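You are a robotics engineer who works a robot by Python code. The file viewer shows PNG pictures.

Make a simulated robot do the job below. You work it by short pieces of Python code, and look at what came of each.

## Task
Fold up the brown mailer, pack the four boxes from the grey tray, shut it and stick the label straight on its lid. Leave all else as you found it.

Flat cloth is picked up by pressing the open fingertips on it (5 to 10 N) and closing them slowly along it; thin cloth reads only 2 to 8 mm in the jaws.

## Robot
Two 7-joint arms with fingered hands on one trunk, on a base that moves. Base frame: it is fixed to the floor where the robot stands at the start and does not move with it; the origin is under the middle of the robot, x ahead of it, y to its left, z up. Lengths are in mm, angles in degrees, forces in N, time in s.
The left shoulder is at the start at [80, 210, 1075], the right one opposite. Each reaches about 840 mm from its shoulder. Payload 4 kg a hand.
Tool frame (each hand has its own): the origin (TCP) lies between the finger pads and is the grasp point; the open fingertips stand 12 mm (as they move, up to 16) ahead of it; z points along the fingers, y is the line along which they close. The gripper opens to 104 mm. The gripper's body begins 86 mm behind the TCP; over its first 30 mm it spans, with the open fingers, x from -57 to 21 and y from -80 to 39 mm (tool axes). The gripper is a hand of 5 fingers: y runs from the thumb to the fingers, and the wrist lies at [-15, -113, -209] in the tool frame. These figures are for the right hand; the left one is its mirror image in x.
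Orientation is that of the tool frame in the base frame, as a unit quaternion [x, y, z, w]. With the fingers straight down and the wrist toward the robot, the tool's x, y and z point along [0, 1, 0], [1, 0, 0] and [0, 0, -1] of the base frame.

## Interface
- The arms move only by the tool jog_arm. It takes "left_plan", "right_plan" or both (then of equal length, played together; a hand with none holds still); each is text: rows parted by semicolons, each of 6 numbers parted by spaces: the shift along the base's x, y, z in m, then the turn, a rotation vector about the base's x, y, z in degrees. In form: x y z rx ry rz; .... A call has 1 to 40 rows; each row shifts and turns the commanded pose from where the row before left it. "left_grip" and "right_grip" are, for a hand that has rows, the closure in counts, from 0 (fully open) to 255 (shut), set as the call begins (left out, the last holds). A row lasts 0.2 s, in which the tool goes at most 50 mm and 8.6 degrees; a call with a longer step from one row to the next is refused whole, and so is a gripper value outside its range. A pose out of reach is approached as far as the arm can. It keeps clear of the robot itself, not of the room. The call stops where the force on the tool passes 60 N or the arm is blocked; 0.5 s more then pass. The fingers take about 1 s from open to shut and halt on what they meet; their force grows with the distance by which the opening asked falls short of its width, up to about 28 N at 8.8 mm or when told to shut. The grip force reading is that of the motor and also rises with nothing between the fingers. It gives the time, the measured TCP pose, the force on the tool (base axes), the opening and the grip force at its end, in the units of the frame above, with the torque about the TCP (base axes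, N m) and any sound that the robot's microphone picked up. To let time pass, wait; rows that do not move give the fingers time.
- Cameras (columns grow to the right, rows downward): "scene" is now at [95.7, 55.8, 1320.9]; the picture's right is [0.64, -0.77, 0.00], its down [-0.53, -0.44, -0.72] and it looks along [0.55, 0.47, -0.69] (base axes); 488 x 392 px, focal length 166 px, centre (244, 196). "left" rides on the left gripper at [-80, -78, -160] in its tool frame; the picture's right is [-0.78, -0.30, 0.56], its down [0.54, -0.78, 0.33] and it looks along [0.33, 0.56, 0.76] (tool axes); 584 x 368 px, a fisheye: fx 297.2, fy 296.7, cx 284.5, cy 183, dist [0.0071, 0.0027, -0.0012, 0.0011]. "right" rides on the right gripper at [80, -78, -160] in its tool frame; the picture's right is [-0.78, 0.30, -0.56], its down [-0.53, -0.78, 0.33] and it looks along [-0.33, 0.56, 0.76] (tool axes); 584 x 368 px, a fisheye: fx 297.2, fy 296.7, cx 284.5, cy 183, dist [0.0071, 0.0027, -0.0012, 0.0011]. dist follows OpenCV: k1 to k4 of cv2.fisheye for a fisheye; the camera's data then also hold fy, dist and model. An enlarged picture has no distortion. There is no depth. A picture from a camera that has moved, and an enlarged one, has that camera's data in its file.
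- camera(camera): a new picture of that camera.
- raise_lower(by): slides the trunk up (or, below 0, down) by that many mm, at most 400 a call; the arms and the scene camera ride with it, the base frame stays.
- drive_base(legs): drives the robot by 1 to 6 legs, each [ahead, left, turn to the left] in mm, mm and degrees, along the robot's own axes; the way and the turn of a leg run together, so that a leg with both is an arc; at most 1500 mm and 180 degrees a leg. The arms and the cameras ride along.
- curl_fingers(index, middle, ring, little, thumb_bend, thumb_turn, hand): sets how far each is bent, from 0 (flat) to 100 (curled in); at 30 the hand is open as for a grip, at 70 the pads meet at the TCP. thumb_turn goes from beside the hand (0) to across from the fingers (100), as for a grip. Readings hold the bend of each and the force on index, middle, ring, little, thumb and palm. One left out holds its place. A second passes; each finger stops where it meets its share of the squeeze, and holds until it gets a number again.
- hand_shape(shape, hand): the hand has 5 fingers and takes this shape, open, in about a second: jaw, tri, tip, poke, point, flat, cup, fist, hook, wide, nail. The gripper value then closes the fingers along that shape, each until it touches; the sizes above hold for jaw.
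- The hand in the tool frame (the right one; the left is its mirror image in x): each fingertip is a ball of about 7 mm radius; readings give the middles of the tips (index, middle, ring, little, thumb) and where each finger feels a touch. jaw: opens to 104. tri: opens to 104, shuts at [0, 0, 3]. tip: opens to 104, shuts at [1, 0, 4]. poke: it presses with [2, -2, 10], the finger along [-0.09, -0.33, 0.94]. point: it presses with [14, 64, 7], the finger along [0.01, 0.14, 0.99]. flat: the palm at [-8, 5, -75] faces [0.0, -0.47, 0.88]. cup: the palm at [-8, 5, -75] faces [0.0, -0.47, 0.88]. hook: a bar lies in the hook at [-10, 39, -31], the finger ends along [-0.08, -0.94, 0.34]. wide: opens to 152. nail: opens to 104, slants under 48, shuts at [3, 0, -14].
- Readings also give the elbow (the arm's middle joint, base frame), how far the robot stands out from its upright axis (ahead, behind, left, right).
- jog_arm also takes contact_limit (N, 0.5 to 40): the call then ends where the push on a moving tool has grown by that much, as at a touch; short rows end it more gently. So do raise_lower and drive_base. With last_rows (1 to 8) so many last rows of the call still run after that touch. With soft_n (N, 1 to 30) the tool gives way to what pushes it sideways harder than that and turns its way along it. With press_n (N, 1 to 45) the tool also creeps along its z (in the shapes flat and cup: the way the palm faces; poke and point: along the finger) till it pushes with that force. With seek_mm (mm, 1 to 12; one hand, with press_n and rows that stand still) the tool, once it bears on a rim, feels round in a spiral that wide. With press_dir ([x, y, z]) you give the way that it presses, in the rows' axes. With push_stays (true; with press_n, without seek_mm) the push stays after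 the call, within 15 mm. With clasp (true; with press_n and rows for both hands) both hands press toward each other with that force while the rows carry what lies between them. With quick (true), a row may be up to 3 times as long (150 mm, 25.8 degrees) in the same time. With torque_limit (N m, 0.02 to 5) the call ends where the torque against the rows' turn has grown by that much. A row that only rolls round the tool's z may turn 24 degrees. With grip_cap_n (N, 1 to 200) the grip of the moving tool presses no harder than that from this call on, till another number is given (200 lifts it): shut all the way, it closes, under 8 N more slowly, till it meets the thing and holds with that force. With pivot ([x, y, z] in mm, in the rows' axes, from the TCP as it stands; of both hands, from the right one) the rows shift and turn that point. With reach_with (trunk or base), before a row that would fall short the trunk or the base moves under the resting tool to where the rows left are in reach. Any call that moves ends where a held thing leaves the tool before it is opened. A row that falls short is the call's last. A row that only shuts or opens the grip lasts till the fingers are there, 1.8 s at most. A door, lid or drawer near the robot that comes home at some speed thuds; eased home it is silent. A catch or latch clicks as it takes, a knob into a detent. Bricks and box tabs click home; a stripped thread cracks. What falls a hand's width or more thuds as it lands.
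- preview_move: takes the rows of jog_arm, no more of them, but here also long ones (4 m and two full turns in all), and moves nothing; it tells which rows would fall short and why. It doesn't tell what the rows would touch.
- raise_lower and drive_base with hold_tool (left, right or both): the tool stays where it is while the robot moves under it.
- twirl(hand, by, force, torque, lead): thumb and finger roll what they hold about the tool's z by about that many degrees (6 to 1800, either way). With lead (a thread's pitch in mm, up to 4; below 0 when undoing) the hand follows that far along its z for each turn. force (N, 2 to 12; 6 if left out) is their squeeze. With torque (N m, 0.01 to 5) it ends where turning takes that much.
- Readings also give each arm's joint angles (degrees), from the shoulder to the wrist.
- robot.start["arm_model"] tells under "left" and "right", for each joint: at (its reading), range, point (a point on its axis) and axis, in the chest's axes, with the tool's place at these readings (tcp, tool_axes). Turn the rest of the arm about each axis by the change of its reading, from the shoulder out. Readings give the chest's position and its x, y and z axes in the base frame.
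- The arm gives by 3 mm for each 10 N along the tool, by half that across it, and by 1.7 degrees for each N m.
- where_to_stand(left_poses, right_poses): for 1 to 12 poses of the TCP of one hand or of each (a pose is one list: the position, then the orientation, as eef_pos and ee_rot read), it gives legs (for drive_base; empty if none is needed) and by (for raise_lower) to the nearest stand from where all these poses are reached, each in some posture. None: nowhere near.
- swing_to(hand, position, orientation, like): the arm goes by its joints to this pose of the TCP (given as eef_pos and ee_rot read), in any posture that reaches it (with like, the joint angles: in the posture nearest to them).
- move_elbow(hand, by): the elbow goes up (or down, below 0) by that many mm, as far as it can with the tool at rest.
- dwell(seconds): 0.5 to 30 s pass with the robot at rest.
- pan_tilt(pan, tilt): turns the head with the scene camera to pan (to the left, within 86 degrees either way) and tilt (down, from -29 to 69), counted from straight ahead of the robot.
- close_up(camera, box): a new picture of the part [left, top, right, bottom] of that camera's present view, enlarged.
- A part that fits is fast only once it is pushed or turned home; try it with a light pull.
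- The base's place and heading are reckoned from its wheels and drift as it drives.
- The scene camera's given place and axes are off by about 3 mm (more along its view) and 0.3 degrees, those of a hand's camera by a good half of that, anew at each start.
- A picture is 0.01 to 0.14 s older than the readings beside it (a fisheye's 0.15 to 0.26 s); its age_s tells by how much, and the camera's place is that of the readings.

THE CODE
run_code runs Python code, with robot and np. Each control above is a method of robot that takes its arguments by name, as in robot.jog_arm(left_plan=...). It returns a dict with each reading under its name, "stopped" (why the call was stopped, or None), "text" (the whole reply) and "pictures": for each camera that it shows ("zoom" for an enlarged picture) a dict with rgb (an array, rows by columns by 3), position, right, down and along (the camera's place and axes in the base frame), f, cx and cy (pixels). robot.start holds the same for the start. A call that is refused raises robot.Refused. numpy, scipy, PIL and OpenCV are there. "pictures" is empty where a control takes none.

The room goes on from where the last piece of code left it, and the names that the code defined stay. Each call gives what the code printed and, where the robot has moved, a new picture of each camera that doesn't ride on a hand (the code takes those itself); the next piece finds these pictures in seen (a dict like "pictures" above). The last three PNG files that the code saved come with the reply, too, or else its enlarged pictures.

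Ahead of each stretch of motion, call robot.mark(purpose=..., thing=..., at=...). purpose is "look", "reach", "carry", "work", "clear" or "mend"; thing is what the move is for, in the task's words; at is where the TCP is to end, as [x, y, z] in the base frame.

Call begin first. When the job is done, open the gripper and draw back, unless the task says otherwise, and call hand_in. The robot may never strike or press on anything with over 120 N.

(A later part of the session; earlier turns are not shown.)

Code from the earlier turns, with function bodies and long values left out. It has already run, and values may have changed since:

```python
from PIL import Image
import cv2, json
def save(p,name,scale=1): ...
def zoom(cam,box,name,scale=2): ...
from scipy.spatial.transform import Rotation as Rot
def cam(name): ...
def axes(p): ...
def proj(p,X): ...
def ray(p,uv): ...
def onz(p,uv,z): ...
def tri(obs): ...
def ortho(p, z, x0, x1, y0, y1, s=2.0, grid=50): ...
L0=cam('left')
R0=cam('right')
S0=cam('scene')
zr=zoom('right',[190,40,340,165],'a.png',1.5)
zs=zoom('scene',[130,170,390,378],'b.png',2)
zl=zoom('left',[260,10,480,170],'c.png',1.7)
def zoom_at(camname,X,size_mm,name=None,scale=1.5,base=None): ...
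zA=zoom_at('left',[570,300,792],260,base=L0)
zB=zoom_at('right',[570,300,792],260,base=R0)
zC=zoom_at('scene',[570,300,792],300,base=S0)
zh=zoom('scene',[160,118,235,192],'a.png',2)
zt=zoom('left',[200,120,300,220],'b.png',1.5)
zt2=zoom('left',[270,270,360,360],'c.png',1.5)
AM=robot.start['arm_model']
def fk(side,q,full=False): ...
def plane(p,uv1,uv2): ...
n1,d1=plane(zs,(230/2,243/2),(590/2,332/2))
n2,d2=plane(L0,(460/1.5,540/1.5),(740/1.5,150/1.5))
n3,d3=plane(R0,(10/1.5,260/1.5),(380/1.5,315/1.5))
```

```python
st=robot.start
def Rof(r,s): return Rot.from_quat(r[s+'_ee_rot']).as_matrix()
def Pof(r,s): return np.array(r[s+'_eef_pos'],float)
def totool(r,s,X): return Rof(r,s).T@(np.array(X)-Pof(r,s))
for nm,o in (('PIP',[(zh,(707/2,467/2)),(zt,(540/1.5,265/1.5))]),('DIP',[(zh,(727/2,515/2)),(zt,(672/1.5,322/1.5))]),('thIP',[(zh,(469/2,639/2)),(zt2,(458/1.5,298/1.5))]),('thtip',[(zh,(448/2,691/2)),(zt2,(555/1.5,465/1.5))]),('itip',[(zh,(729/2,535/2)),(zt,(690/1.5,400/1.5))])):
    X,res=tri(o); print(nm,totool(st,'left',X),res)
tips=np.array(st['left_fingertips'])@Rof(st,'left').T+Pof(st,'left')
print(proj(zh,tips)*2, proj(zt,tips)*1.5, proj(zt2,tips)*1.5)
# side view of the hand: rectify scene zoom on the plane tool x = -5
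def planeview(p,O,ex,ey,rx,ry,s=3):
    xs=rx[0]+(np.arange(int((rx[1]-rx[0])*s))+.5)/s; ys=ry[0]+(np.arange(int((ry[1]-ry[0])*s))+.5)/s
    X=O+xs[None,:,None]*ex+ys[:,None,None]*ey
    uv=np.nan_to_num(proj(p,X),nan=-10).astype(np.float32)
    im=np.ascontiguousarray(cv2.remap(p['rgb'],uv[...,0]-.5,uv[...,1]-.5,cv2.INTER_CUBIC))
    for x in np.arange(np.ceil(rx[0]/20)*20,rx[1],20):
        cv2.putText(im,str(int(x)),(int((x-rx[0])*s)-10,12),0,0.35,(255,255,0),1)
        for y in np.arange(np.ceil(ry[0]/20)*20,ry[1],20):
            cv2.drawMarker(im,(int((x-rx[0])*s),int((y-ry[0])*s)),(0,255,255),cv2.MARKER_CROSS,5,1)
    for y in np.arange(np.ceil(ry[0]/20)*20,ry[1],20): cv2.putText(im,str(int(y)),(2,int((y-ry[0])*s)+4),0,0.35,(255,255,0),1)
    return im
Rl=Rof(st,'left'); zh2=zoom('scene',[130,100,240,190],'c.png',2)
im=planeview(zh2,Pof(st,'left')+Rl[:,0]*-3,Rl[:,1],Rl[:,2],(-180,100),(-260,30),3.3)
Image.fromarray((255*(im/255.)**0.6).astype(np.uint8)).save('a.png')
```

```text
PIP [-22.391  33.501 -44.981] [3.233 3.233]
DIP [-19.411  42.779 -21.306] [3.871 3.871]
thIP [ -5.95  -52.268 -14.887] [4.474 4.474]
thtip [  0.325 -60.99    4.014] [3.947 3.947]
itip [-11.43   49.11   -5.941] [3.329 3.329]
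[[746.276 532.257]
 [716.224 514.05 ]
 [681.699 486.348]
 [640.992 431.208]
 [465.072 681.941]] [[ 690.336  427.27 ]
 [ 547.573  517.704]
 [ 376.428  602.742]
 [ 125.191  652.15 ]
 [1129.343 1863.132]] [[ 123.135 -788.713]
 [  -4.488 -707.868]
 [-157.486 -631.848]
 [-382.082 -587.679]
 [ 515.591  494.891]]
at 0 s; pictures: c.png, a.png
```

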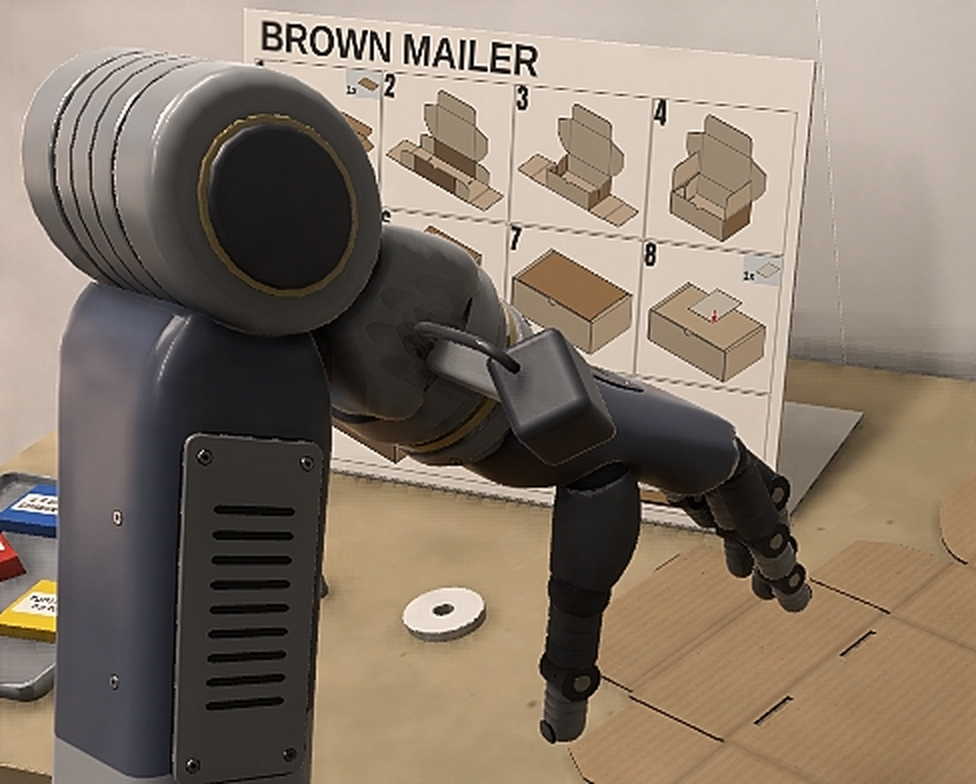

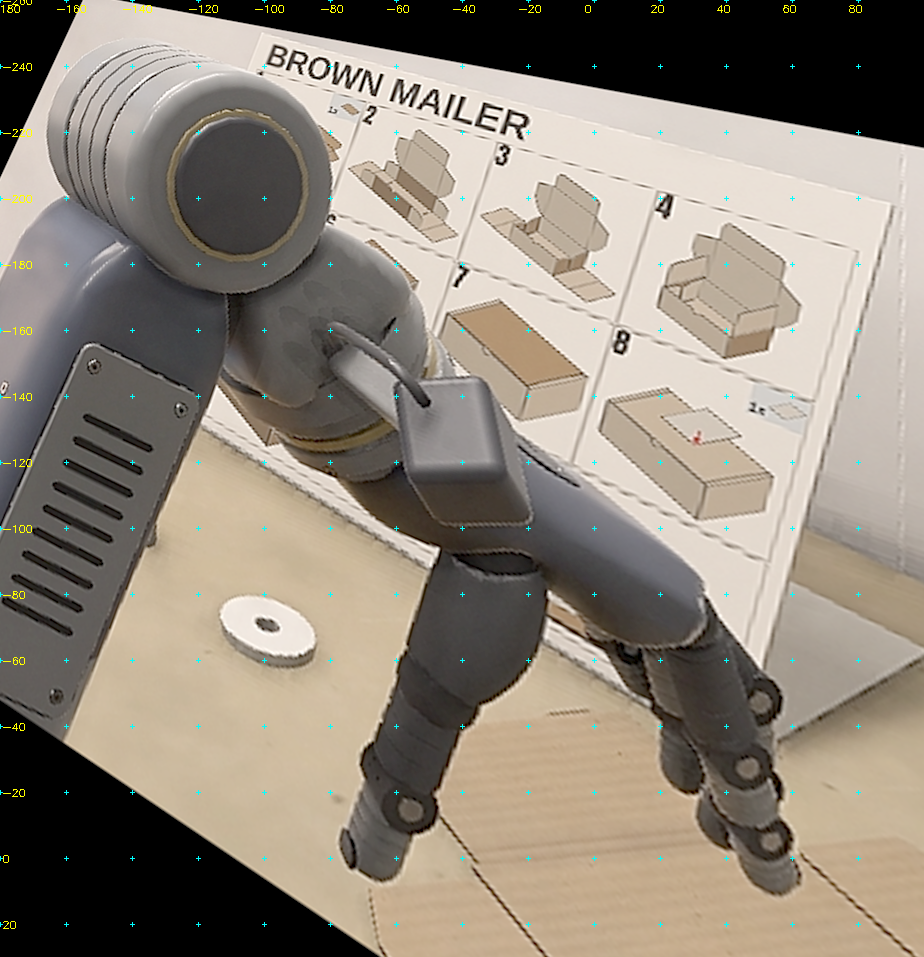

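```python
from scipy.optimize import least_squares
def Rtool(yaw=0,pitch=0,roll=0):
    # start: fingers down, y ahead. pitch>0 tips tool z forward; roll about the ahead axis; yaw about z (all in a frame with x ahead)
    R0_=np.array([[0,1,0],[1,0,0],[0,0,-1.]]).T
    return Rot.from_euler('z',yaw,degrees=True).as_matrix()@Rot.from_euler('x',roll,degrees=True).as_matrix()@Rot.from_euler('y',-pitch,degrees=True).as_matrix()@R0_
def ik(side,P,Rt,q0,w=0.02,elb=None):
    rng=np.array(AM[side]['range']); q=np.clip(np.array(q0,float),rng[:,0]+2,rng[:,1]-2)
    for it in range(60):
        p,R,pts,axs=fk(side,q,True)
        e=np.r_[(P-p)/200,Rot.from_matrix(Rt@R.T).as_rotvec()]
        J=np.vstack([np.cross(axs,p-pts).T/200,axs.T])
        mid=rng.mean(1); half=(rng[:,1]-rng[:,0])/2
        g=-((q-mid)/half)**5*0.3
        Ji=J.T@np.linalg.inv(J@J.T+1e-3*np.eye(6))
        dq=Ji@e+((np.eye(7)-Ji@J)@g if it<45 else 0)
        dq*=min(1,0.3/max(1e-9,np.abs(dq).max()))
        q=np.clip(q+np.degrees(dq),rng[:,0],rng[:,1])
    p,R,pts,axs=fk(side,q,True)
    return q,np.linalg.norm(P-p),np.degrees(np.linalg.norm(Rot.from_matrix(Rt@R.T).as_rotvec())),pts[3]
QN={'left':[10,10,-20,90,20,-60,0],'right':[-10,10,20,90,-20,-60,0]}
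tests=[('left',(0,20,10),(-45,0,0),'hold'),('left',(100,20,10),(-60,0,0),'hold0'),('left',(0,60,10),(-90,0,0),'hold side'),
('right',(-150,-60,0),(30,45,0),'front under'),('right',(-75,-160,0),(0,45,0),'side under'),('right',(110,-186,5),(90,20,0),'back ear side'),('right',(150,-165,5),(0,-15,0),'back ear far'),('right',(200,-170,5),(45,25,0),'dust'),('right',(0,-116,50),(90,0,0),'roll end'),('right',(0,-170,130),(90,20,0),'roll start')]
for D in (450,490):
  for H in (1170,1240):
    print('D',D,'H',H)
    for s,m,a,nm in tests:
        P=np.array([D+m[0],m[1],782+m[2]-H]); q,e,er,el=ik(s,P,Rtool(*a),QN[s])
        print('  %-14s'%nm,np.round(q),'err %.0f %.0f'%(e,er),'elbow',np.round(el+[0,0,H]))
```

```text
D 450 H 1170
  hold           [  9.  14. -32.  99.  21. -76. -19.] err 0 0 elbow [133. 228. 876.]
  hold0          [ 12.  38. -38.  70.  45. -71. -37.] err 0 0 elbow [246. 255. 926.]
  hold side      [ 35.  39. -63.  83.  67. -82. -60.] err 0 0 elbow [216. 326. 931.]
  front under    [-30. -47.  -1. 107.   4.  21.  -4.] err 0 0 elbow [-121. -330.  978.]
  side under     [ 24. -44. -13. 106. -37.  21.  24.] err 0 0 elbow [-126. -127.  966.]
  back ear side  [  24.   52.  -23.   32.   73.  -95. -103.] err 0 0 elbow [ 280. -309.  970.]
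  back ear far   [-16.  42.  23.  63. -14. -80.  -5.] err 0 0 elbow [ 257. -151.  936.]
  dust           [  8.  36.   9.  53.  54. -64. -77.] err 0 0 elbow [ 237. -232.  915.]
  roll end       [ 39.  39. -55.  87.  67. -93. -63.] err 0 0 elbow [ 208. -339.  930.]
  roll start     [ 58.  53. -66.  83. 104. -88. -72.] err 0 0 elbow [ 187. -421.  982.]
D 450 H 1240
  hold           [  7.   9. -29.  90.  20. -64. -26.] err 0 0 elbow [107. 222. 942.]
  hold0          [  8.  34. -33.  61.  43. -62. -45.] err 0 0 elbow [228. 239. 982.]
  hold side      [ 27.  28. -50.  74.  56. -80. -73.] err 0 0 elbow [186. 282. 970.]
  front under    [-29. -40.  -1.  91.   0.  31.  -1.] err 0 0 elbow [-102. -313. 1021.]
  side under     [ 31. -38. -14.  90. -37.  32.  21.] err 0 0 elbow [ -96. -113. 1016.]
  back ear side  [  17.   58.    5.    5.   48.  -89. -122.] err 0 0 elbow [ 311. -280. 1063.]
  back ear far   [-14.  39.  20.  54. -11. -69.  -2.] err 0 0 elbow [ 245. -165.  995.]
  dust           [  9.  37.  11.  38.  59. -57. -91.] err 0 0 elbow [ 243. -233.  989.]
  roll end       [ 22.  25. -27.  80.  48. -96. -78.] err 0 0 elbow [ 177. -261.  960.]
  roll start     [ 56.  41. -61.  77.  92. -92. -81.] err 0 0 elbow [ 172. -379. 1008.]
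D 490 H 1170
  hold           [ 10.  22. -33.  90.  25. -74. -19.] err 0 0 elbow [172. 236. 886.]
  hold0          [  8.  45. -36.  58.  48. -68. -41.] err 0 0 elbow [276. 246. 948.]
  hold side      [ 29.  44. -59.  72.  70. -80. -64.] err 0 0 elbow [248. 320. 949.]
  front under    [-36. -40.   5. 106.   8.  16.  -4.] err 0 0 elbow [ -91. -335.  953.]
  side under     [ 26. -36. -18. 103. -42.  15.  29.] err 0 0 elbow [ -97. -132.  939.]
  back ear side  [  16.   69.    8.    2.   46.  -90. -118.] err 25 4 elbow [ 341. -285. 1044.]
  back ear far   [-13.  50.  22.  49. -16. -75.  -4.] err 0 0 elbow [ 290. -156.  964.]
  dust           [  8.  45.  11.  38.  54. -60. -81.] err 0 0 elbow [ 276. -237.  945.]
  roll end       [ 33.  44. -51.  77.  69. -91. -66.] err 0 0 elbow [ 239. -333.  946.]
  roll start     [ 50.  55. -61.  73. 103. -90. -75.] err 0 0 elbow [ 221. -408.  991.]
D 490 H 1240
  hold           [  7.  17. -30.  81.  24. -62. -25.] err 0 0 elbow [148. 227. 949.]
  hold0          [  4.  42. -31.  48.  48. -59. -50.] err 0 0 elbow [ 265.  231. 1006.]
  hold side      [ 22.  36. -49.  63.  62. -77. -75.] err 0 0 elbow [226. 284. 990.]
  front under    [-35. -34.   4.  90.   3.  26.  -0.] err 0 0 elbow [ -73. -318. 1003.]
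  side under     [ 35. -32. -19.  87. -39.  27.  22.] err 0 0 elbow [ -69. -117.  996.]
  back ear side  [  18.   71.   10.    2.   43.  -83. -126.] err 118 17 elbow [ 343. -293. 1123.]
  back ear far   [-10.  48.  19.  38. -14. -63.  -2.] err 0 0 elbow [ 284. -168. 1026.]
  dust           [  10.   50.   14.   17.   60.  -53. -100.] err 0 0 elbow [ 292. -243. 1031.]
  roll end       [ 20.  33. -29.  69.  52. -93. -79.] err 0 0 elbow [ 214. -271.  978.]
  roll start     [ 46.  46. -54.  67.  93. -91. -84.] err 0 0 elbow [ 209. -372. 1022.]
at 0 s; pictures: none, as the robot has not moved
```

```python
robot.mark(purpose='reach',thing='brown mailer',at=[230,656,1090])
r=robot.raise_lower(by=120); print(r['stopped'])
r=robot.drive_base(legs=[[107.6,232.7,25.1]]); print(r['stopped'])
r=robot.pan_tilt(pan=0,tilt=52); print(r['text'])
S1=cam('scene'); L1=cam('left'); R1=cam('right'); st1=r
save(L1,'a.png',1.5); save(R1,'b.png',1.5)
```

```text
None
None
time_s: 5.9
left_eef_pos: [197.7, 837.6, 1089.6]
left_ee_rot: [0.534, 0.845, -0.001, 0.0]
left_contact_force: [-0.8, 0.6, 1.4]
left_torque: [0.02, 0.02, 0.01]
left_grip_width: 103.7
left_grip_force: 0.0
left_shape: jaw
left_bend: [30.0, 30.0, 30.0, 30.0, 30.0, 97.0]
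left_finger forces: [0.1, 0.0, 0.1, 0.0, 0.0, 0.0]
left_fingertips: [[-6.1, 58.5, 3.2], [10.6, 59.9, 3.4], [28.4, 60.4, -0.6], [43.0, 57.3, -19.0], [0.1, -59.0, 1.4]]
left_joint angles: [75.0, 60.6, -25.0, 103.4, 60.9, -115.5, -7.4]
left_elbow: [-20.9, 729.7, 1031.1]
right_eef_pos: [399.2, 507.4, 1119.7]
right_ee_rot: [0.534, 0.845, -0.002, 0.0]
right_contact_force: [-0.7, 0.0, -0.7]
right_torque: [0.01, 0.0, 0.01]
right_grip_width: 103.7
right_grip_force: 0.0
right_shape: jaw
right_bend: [30.0, 30.0, 30.0, 30.0, 30.0, 97.0]
right_finger forces: [0.1, 0.1, 0.1, 0.0, 0.0, 0.0]
right_fingertips: [[5.6, 58.4, 2.1], [-10.7, 59.3, 4.2], [-28.1, 59.2, -0.5], [-43.4, 56.8, -18.6], [-0.7, -58.7, 2.1]]
right_joint angles: [-67.2, 66.6, 22.1, 95.0, -56.7, -115.5, 7.5]
right_elbow: [192.3, 371.0, 1059.3]
trunk travel left (down, up): [-570.0, 270.0]
robot x, y, heading: [51.5, 257.3, 25.4]
stands out: [498.0, 270.0, 528.0, 292.0]
chest position: [50.5, 260.9, 1194.4]
chest axes: [[0.9034, 0.4288, -0.0018], [-0.4288, 0.9034, -0.0021], [0.0008, 0.0026, 1.0]]
head pan, tilt: [-0.1, 52.0]
at 6 s; pictures: scene, a.png, b.png
```

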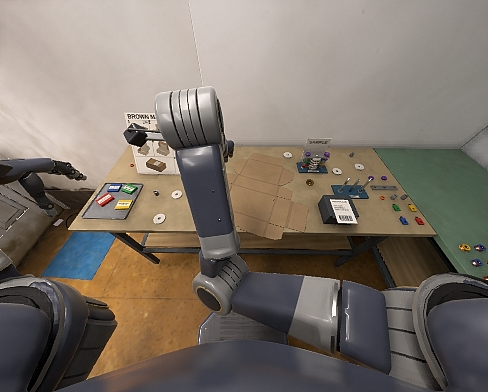

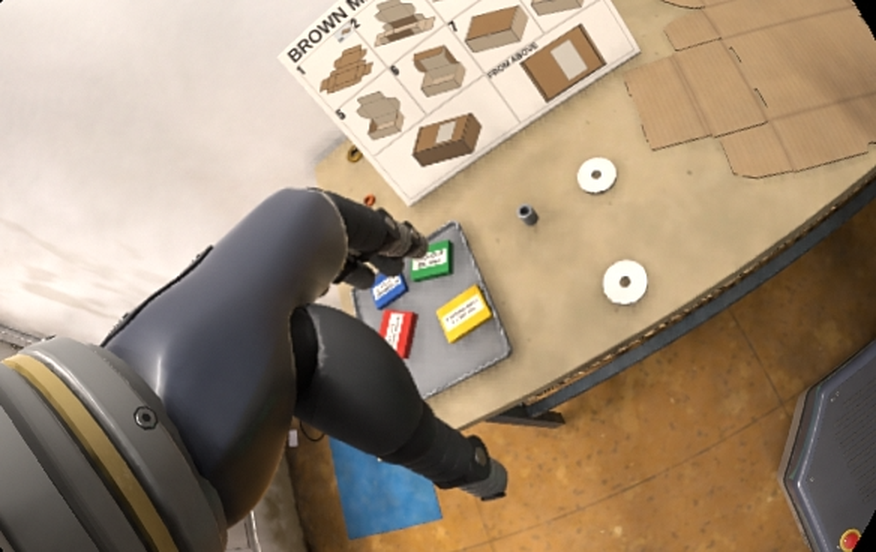

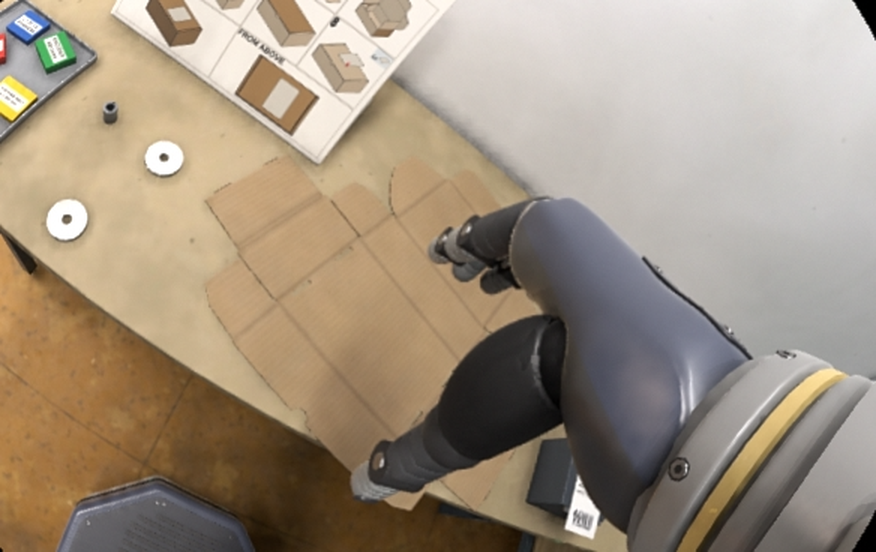

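```python
zc1=zoom('left',[180,0,340,150],'a.png',1.7)
zc2=zoom('left',[290,0,435,100],'b.png',1.7)
zb=zoom('left',[225,135,350,265],'c.png',1.5)
```

```text
at 6 s; pictures: a.png, b.png, c.png
```

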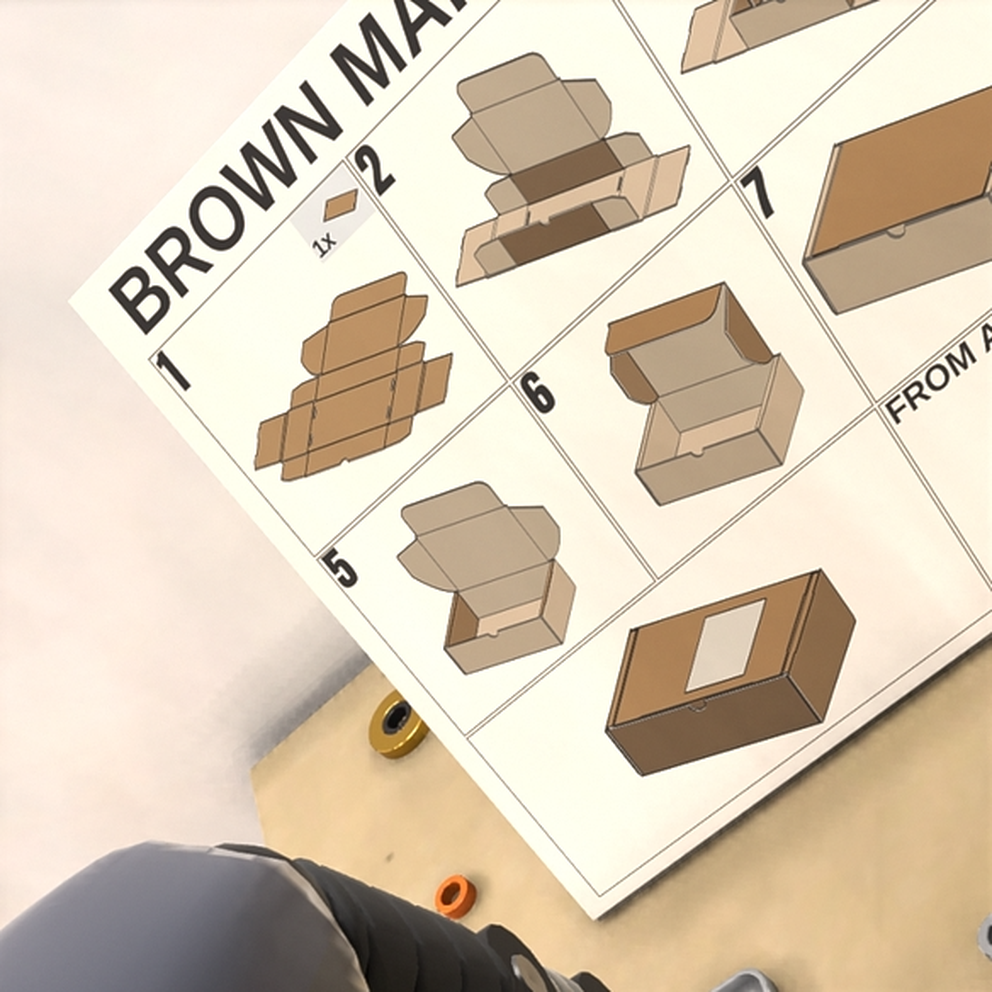

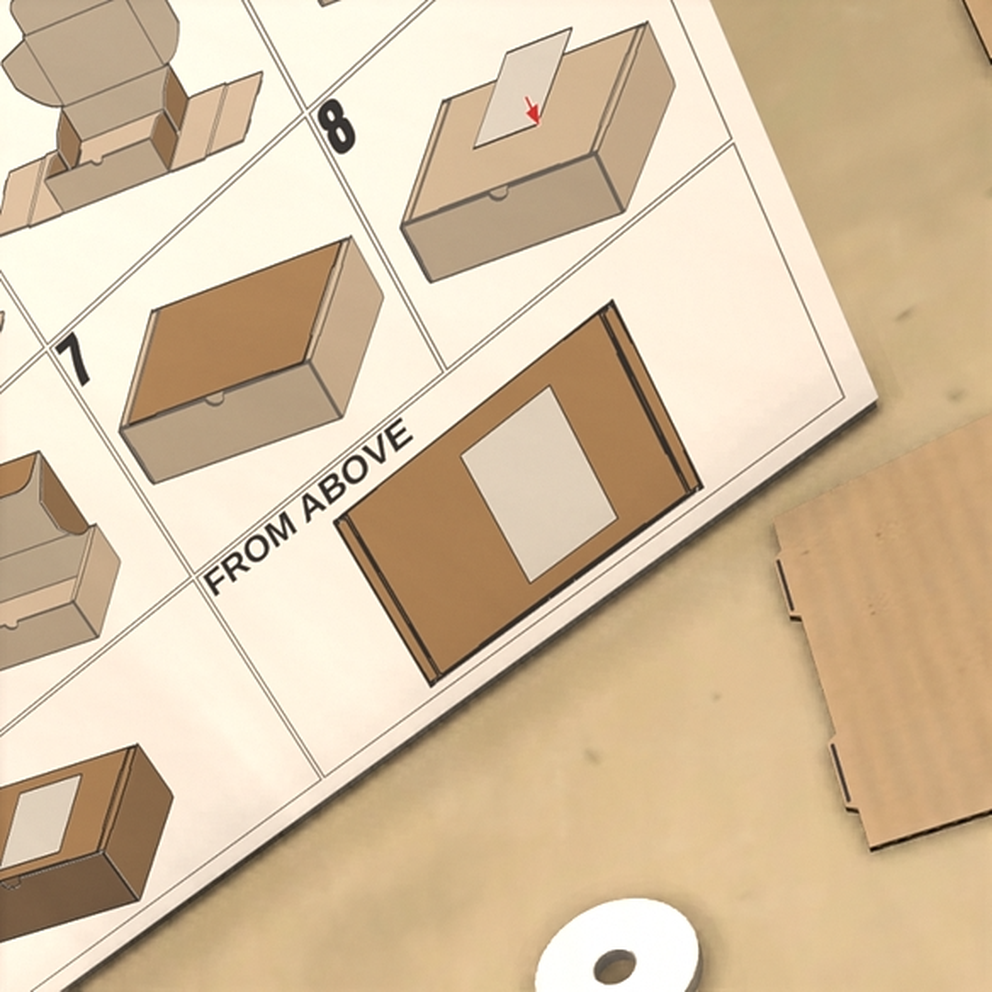

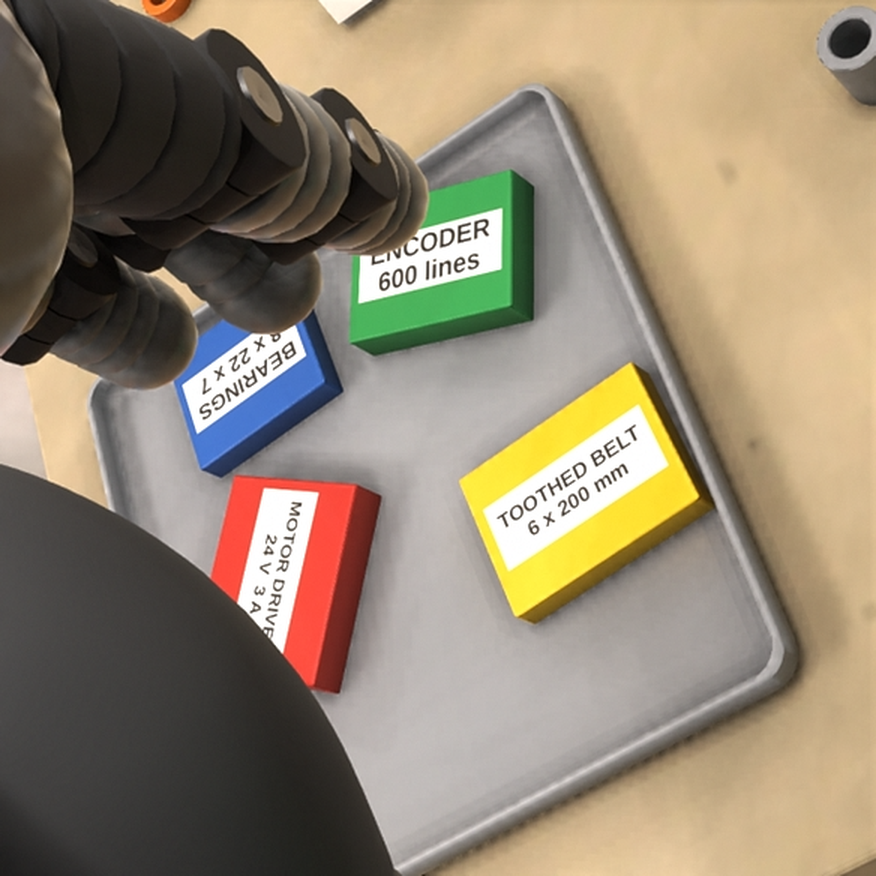

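```python
WO=np.array([51.5,257.3,0]); WR=Rot.from_euler('z',25.4,degrees=True).as_matrix()
def b2w(X): return (np.asarray(X,float)-WO)@WR
def w2b(X): return np.asarray(X,float)@WR.T+WO
CAL={k:np.zeros(6) for k in ('scene','left','right')}
class Pic(dict): pass
def wpic(p,name,mount=None):
    # picture in W; 'mount' = axes of the un-zoomed camera (rows), for the calibration
    q=Pic(p); q['name']=name
    q['pos0']=b2w(p['position']); q['ax0']=axes(p)@WR
    q['mount']=q['ax0'] if mount is None else mount
    return recal(q)
def recal(q,c=None):
    c=CAL[q['name']] if c is None else c; M=q['mount']
    dR=Rot.from_rotvec(M.T@np.radians(c[3:])).as_matrix()
    A=q['ax0']@dR.T
    q['position']=q['pos0']+M.T@c[:3]; q['right'],q['down'],q['along']=A
    return q
def cam(name): return wpic(robot.camera(camera=name)['pictures'][name],name)
def zoomw(base,box,name=None,scale=1.5):
    H,W=base['rgb'].shape[:2]
    box=[int(max(0,round(box[0]))),int(max(0,round(box[1]))),int(min(W,round(box[2]))),int(min(H,round(box[3])))]
    z=wpic(robot.close_up(camera=base['name'],box=box)['pictures']['zoom'],base['name'],base['mount'])
    if name: save(z,name,scale)
    return z
def zat(base,X,size_mm,name=None,scale=None):
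    X=np.array(X,float); uv=proj(base,X); d=np.linalg.norm(X-base['position'])
    if base['name']=='scene':
        dz=(X-base['position'])@base['along']; h=max(size_mm/2*base['f']/dz,12)
        box=[uv[0]-h,uv[1]-h*392/488,uv[0]+h,uv[1]+h*392/488]; scale=scale or 2
    else:
        h=size_mm/2*base['f']/d; box=[uv[0]-h,uv[1]-h,uv[0]+h,uv[1]+h]; scale=scale or 1.5
    return zoomw(base,box,name,scale)
def mosaic(ps,z,x0,x1,y0,y1,s=2,grid=50):
    out=None;best=None
    H=int((x1-x0)*s); W=int((y1-y0)*s)
    xs=x1-(np.arange(H)+0.5)/s; ys=y1-(np.arange(W)+0.5)/s
    X=np.stack(list(np.meshgrid(xs,ys,indexing='ij'))+[np.full((H,W),z)],-1)
    out=np.zeros((H,W,3),np.uint8); best=np.zeros((H,W))
    for p in ps:
        uv=np.nan_to_num(proj(p,X),nan=-10).astype(np.float32); h,w=p['rgb'].shape[:2]
        m=np.minimum(np.minimum(uv[...,0],w-uv[...,0]),np.minimum(uv[...,1],h-uv[...,1]))
        sc=np.where(m>2,p['f']+m,0)
        im=cv2.remap(p['rgb'],uv[...,0]-.5,uv[...,1]-.5,cv2.INTER_CUBIC)
        k=sc>best; out[k]=im[k]; best[k]=sc[k]
    im=out
    if grid:
        for x in np.arange(np.ceil(x0/grid)*grid,x1,grid):
            r=int((x1-x)*s); cv2.putText(im,str(int(x)),(2,r+4),0,0.4,(255,255,0),1)
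            for y in np.arange(np.ceil(y0/grid)*grid,y1,grid):
                cv2.drawMarker(im,(int((y1-y)*s),r),(0,255,255),cv2.MARKER_CROSS,5,1)
        for y in np.arange(np.ceil(y0/grid)*grid,y1,grid):
            cv2.putText(im,str(int(y)),(int((y1-y)*s)-12,12),0,0.4,(255,255,0),1)
    return im
def put(im,name): Image.fromarray(im).save(name)
S1=cam('scene'); L1=cam('left'); R1=cam('right')
R1z=[zat(R1,[x,y,782],250) for x,y in ((620,170),(480,130),(560,0),(470,-60),(760,20),(480,-220),(680,100),(640,330),(470,350))]
S1z=[zat(S1,[x,y,782],330) for x,y in ((480,-200),(660,-220),(820,-150),(450,-50),(640,-50),(500,380),(540,650))]
L1z=[zat(L1,[x,y,782],250) for x,y in ((600,200),(480,120),(560,0),(600,350),(450,380))]
for ps,n in ((R1z+[R1],'a'),(S1z+[S1],'b'),(L1z+[L1],'c')): put(mosaic(ps,782,350,980,-360,400,1.4),n+'.png')
print(S1['position'],L1['position'],R1['position'])
```

```text
[ 106.916    3.919 1428.9  ] [ 305.95   380.886 1251.3  ] [ 344.663  157.707 1279.9  ]
at 6 s; pictures: a.png, b.png, c.png
```

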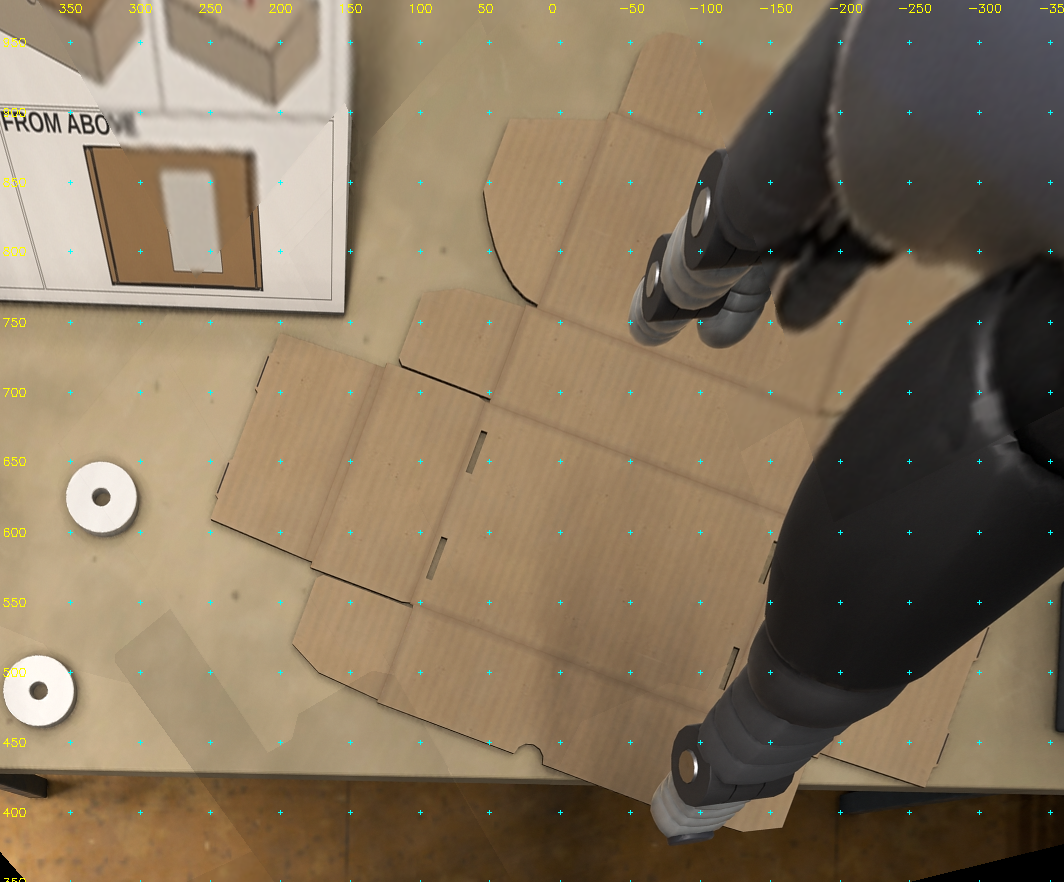

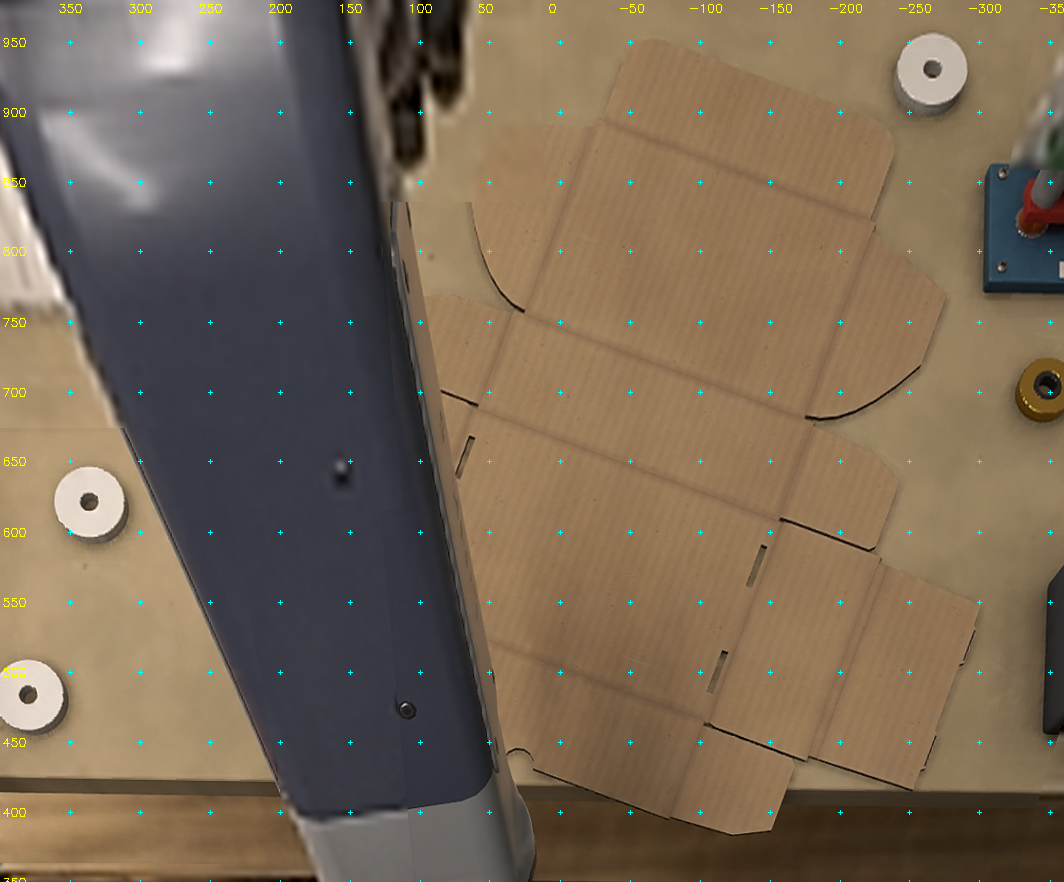

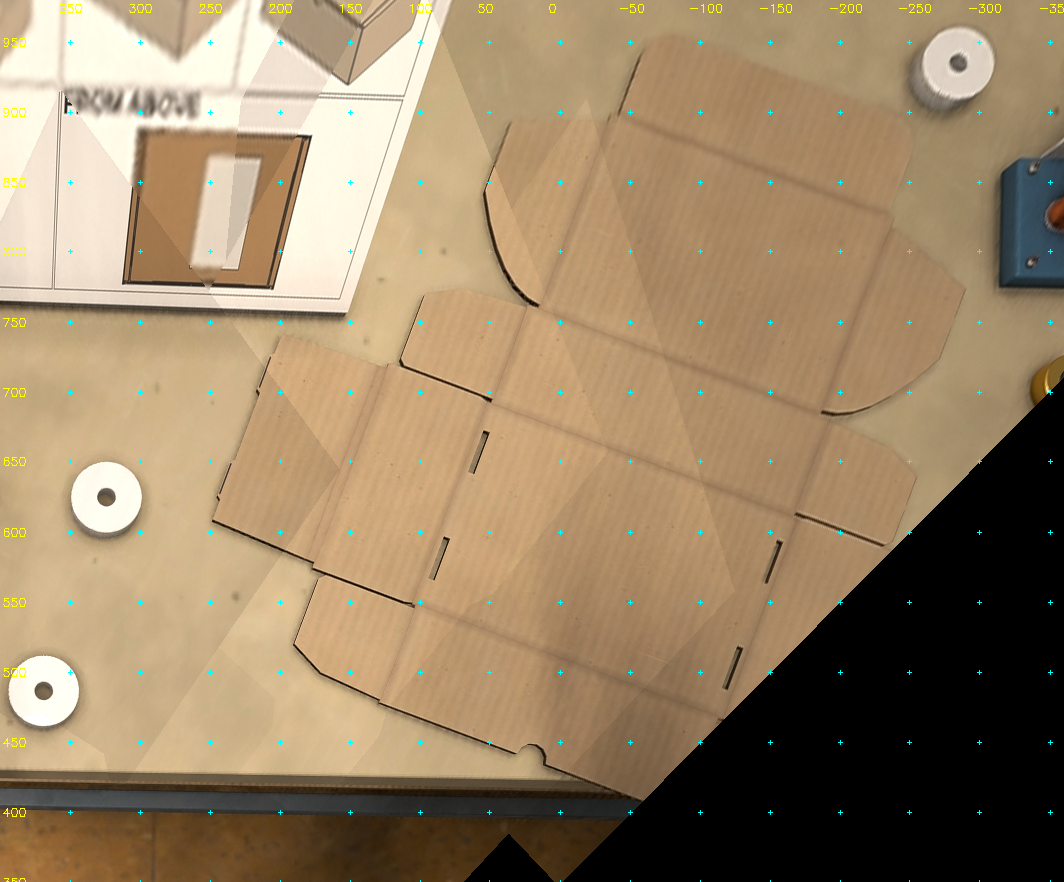

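```python
def Rz(a): return Rot.from_euler('z',a,degrees=True).as_matrix()
def mview(ps,O,ex,ey,rx,ry,s=3,grid=20,gamma=1):
    # picture's right = ex, picture's up = ey
    xs=rx[0]+(np.arange(int((rx[1]-rx[0])*s))+.5)/s; ys=ry[1]-(np.arange(int((ry[1]-ry[0])*s))+.5)/s
    X=np.array(O,float)+xs[None,:,None]*np.array(ex)+ys[:,None,None]*np.array(ey)
    out=np.zeros(X.shape,np.uint8); best=np.zeros(X.shape[:2])
    for p in ps:
        uv=np.nan_to_num(proj(p,X),nan=-10).astype(np.float32); h,w=p['rgb'].shape[:2]
        m=np.minimum(np.minimum(uv[...,0],w-uv[...,0]),np.minimum(uv[...,1],h-uv[...,1]))
        sc=np.where(m>2,p['f']+m,0)
        im=cv2.remap(p['rgb'],uv[...,0]-.5,uv[...,1]-.5,cv2.INTER_CUBIC)
        k=sc>best; out[k]=im[k]; best[k]=sc[k]
    im=(255*(out/255.)**gamma).astype(np.uint8)
    if grid:
        for x in np.arange(np.ceil(rx[0]/grid)*grid,rx[1],grid):
            cv2.putText(im,str(int(x)),(int((x-rx[0])*s)-10,12),0,0.35,(255,255,0),1)
            for y in np.arange(np.ceil(ry[0]/grid)*grid,ry[1],grid):
                cv2.drawMarker(im,(int((x-rx[0])*s),int((ry[1]-y)*s)),(0,255,255),cv2.MARKER_CROSS,3,1)
        for y in np.arange(np.ceil(ry[0]/grid)*grid,ry[1],grid): cv2.putText(im,str(int(y)),(2,int((ry[1]-y)*s)+4),0,0.35,(255,255,0),1)
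    return im
M0=np.array([-31,580,784.]); yaw0=-20.7
Rm=Rz(yaw0)
put(mview(R1z,M0,-Rm[:,1],Rm[:,0],(-290,30),(-170,150),3.2),'a.png')
put(mview(L1z,M0,-Rm[:,1],Rm[:,0],(-200,200),(60,390),2.6),'b.png')
put(mview(L1z,M0,-Rm[:,1],Rm[:,0],(-140,140),(-160,100),3.6),'c.png')
```

```text
at 6 s; pictures: a.png, b.png, c.png
```

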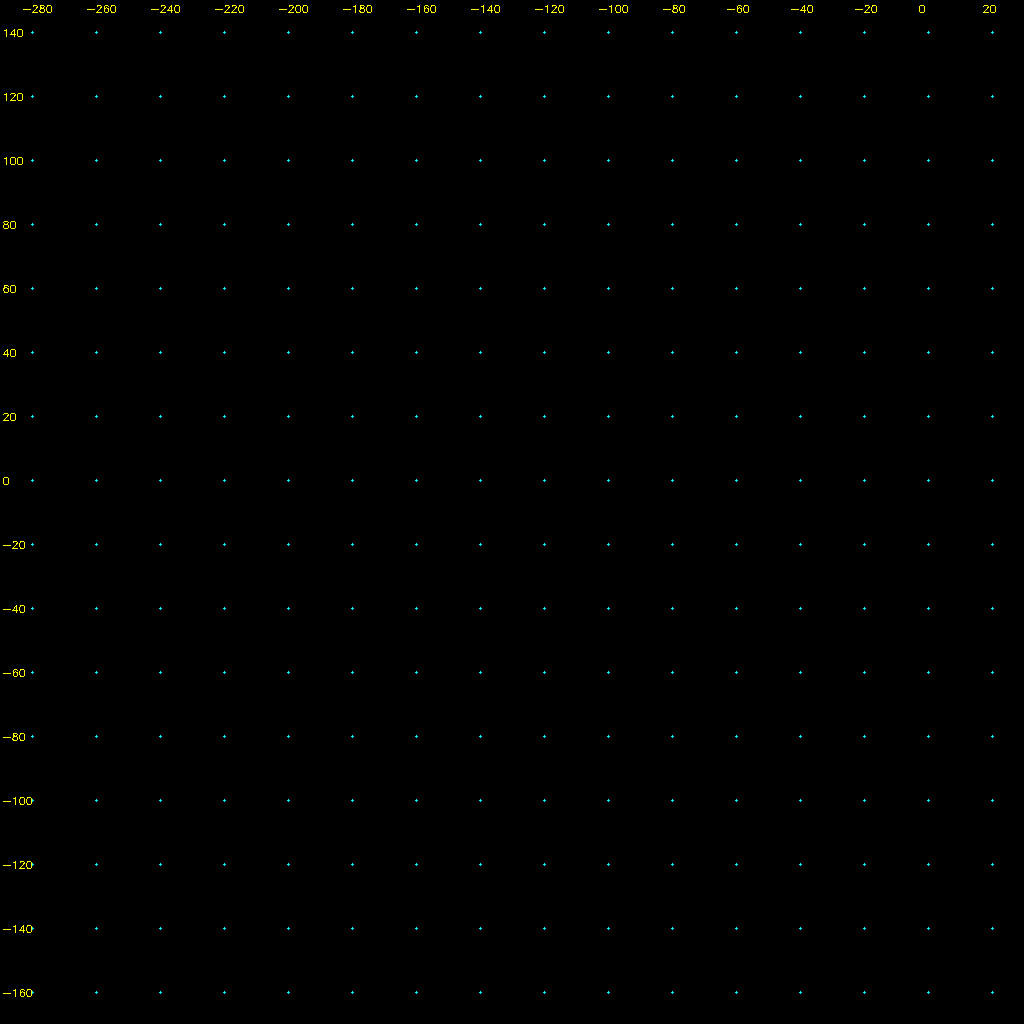

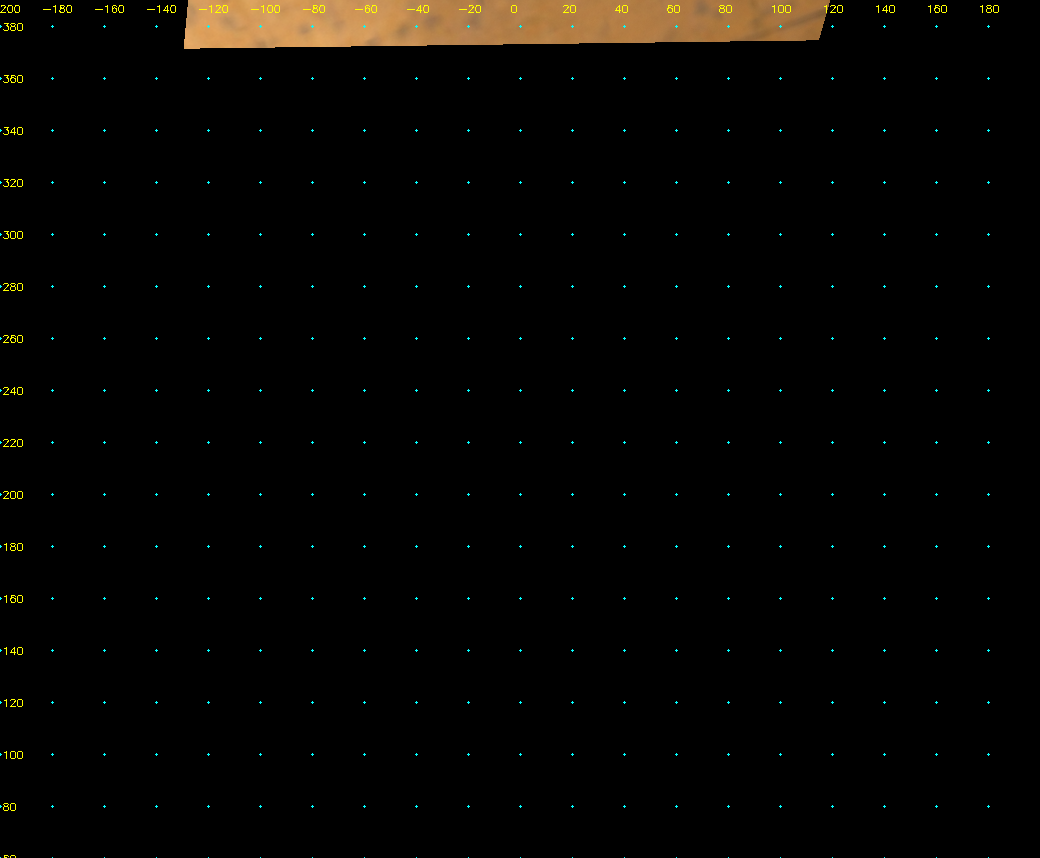

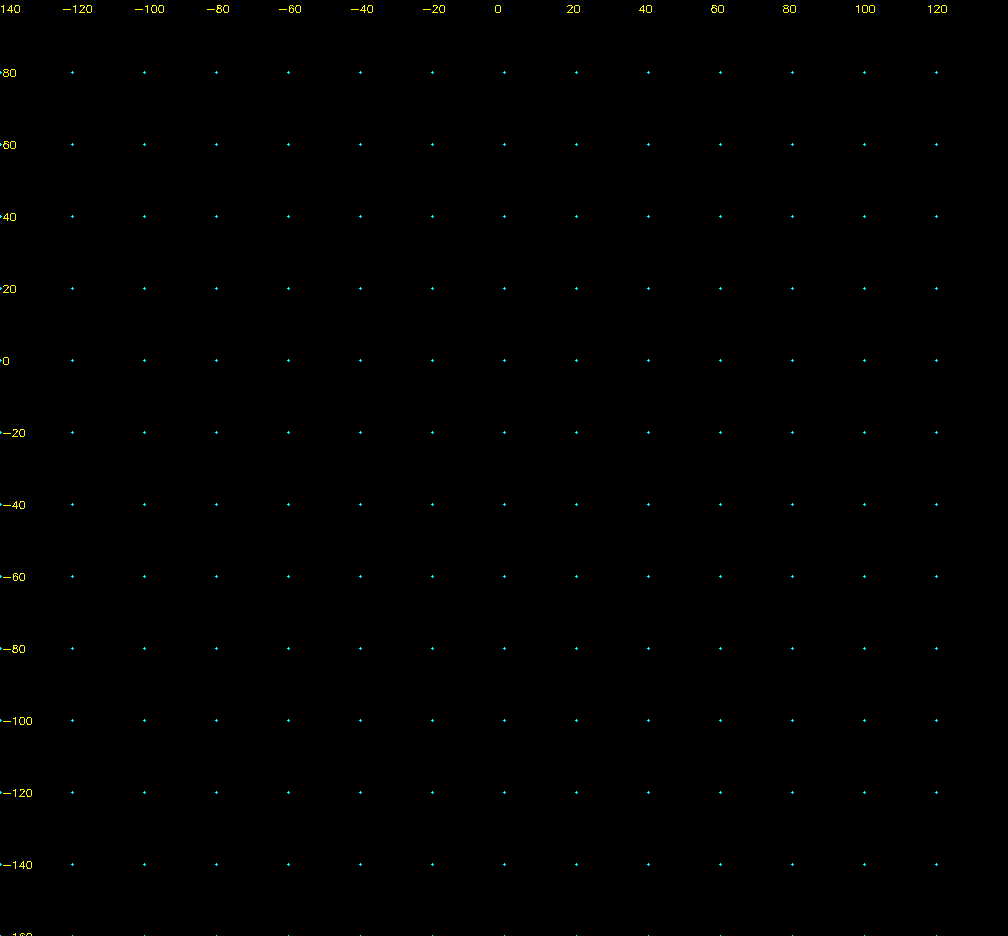

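```python
M0=np.array([580,-31,784.])
put(mview(R1z,M0,-Rm[:,1],Rm[:,0],(-290,30),(-170,150),3.2),'a.png')
put(mview(L1z,M0,-Rm[:,1],Rm[:,0],(-200,200),(60,390),2.6),'b.png')
put(mview(L1z,M0,-Rm[:,1],Rm[:,0],(-140,140),(-160,100),3.6),'c.png')
```

```text
at 6 s; pictures: a.png, b.png, c.png
```

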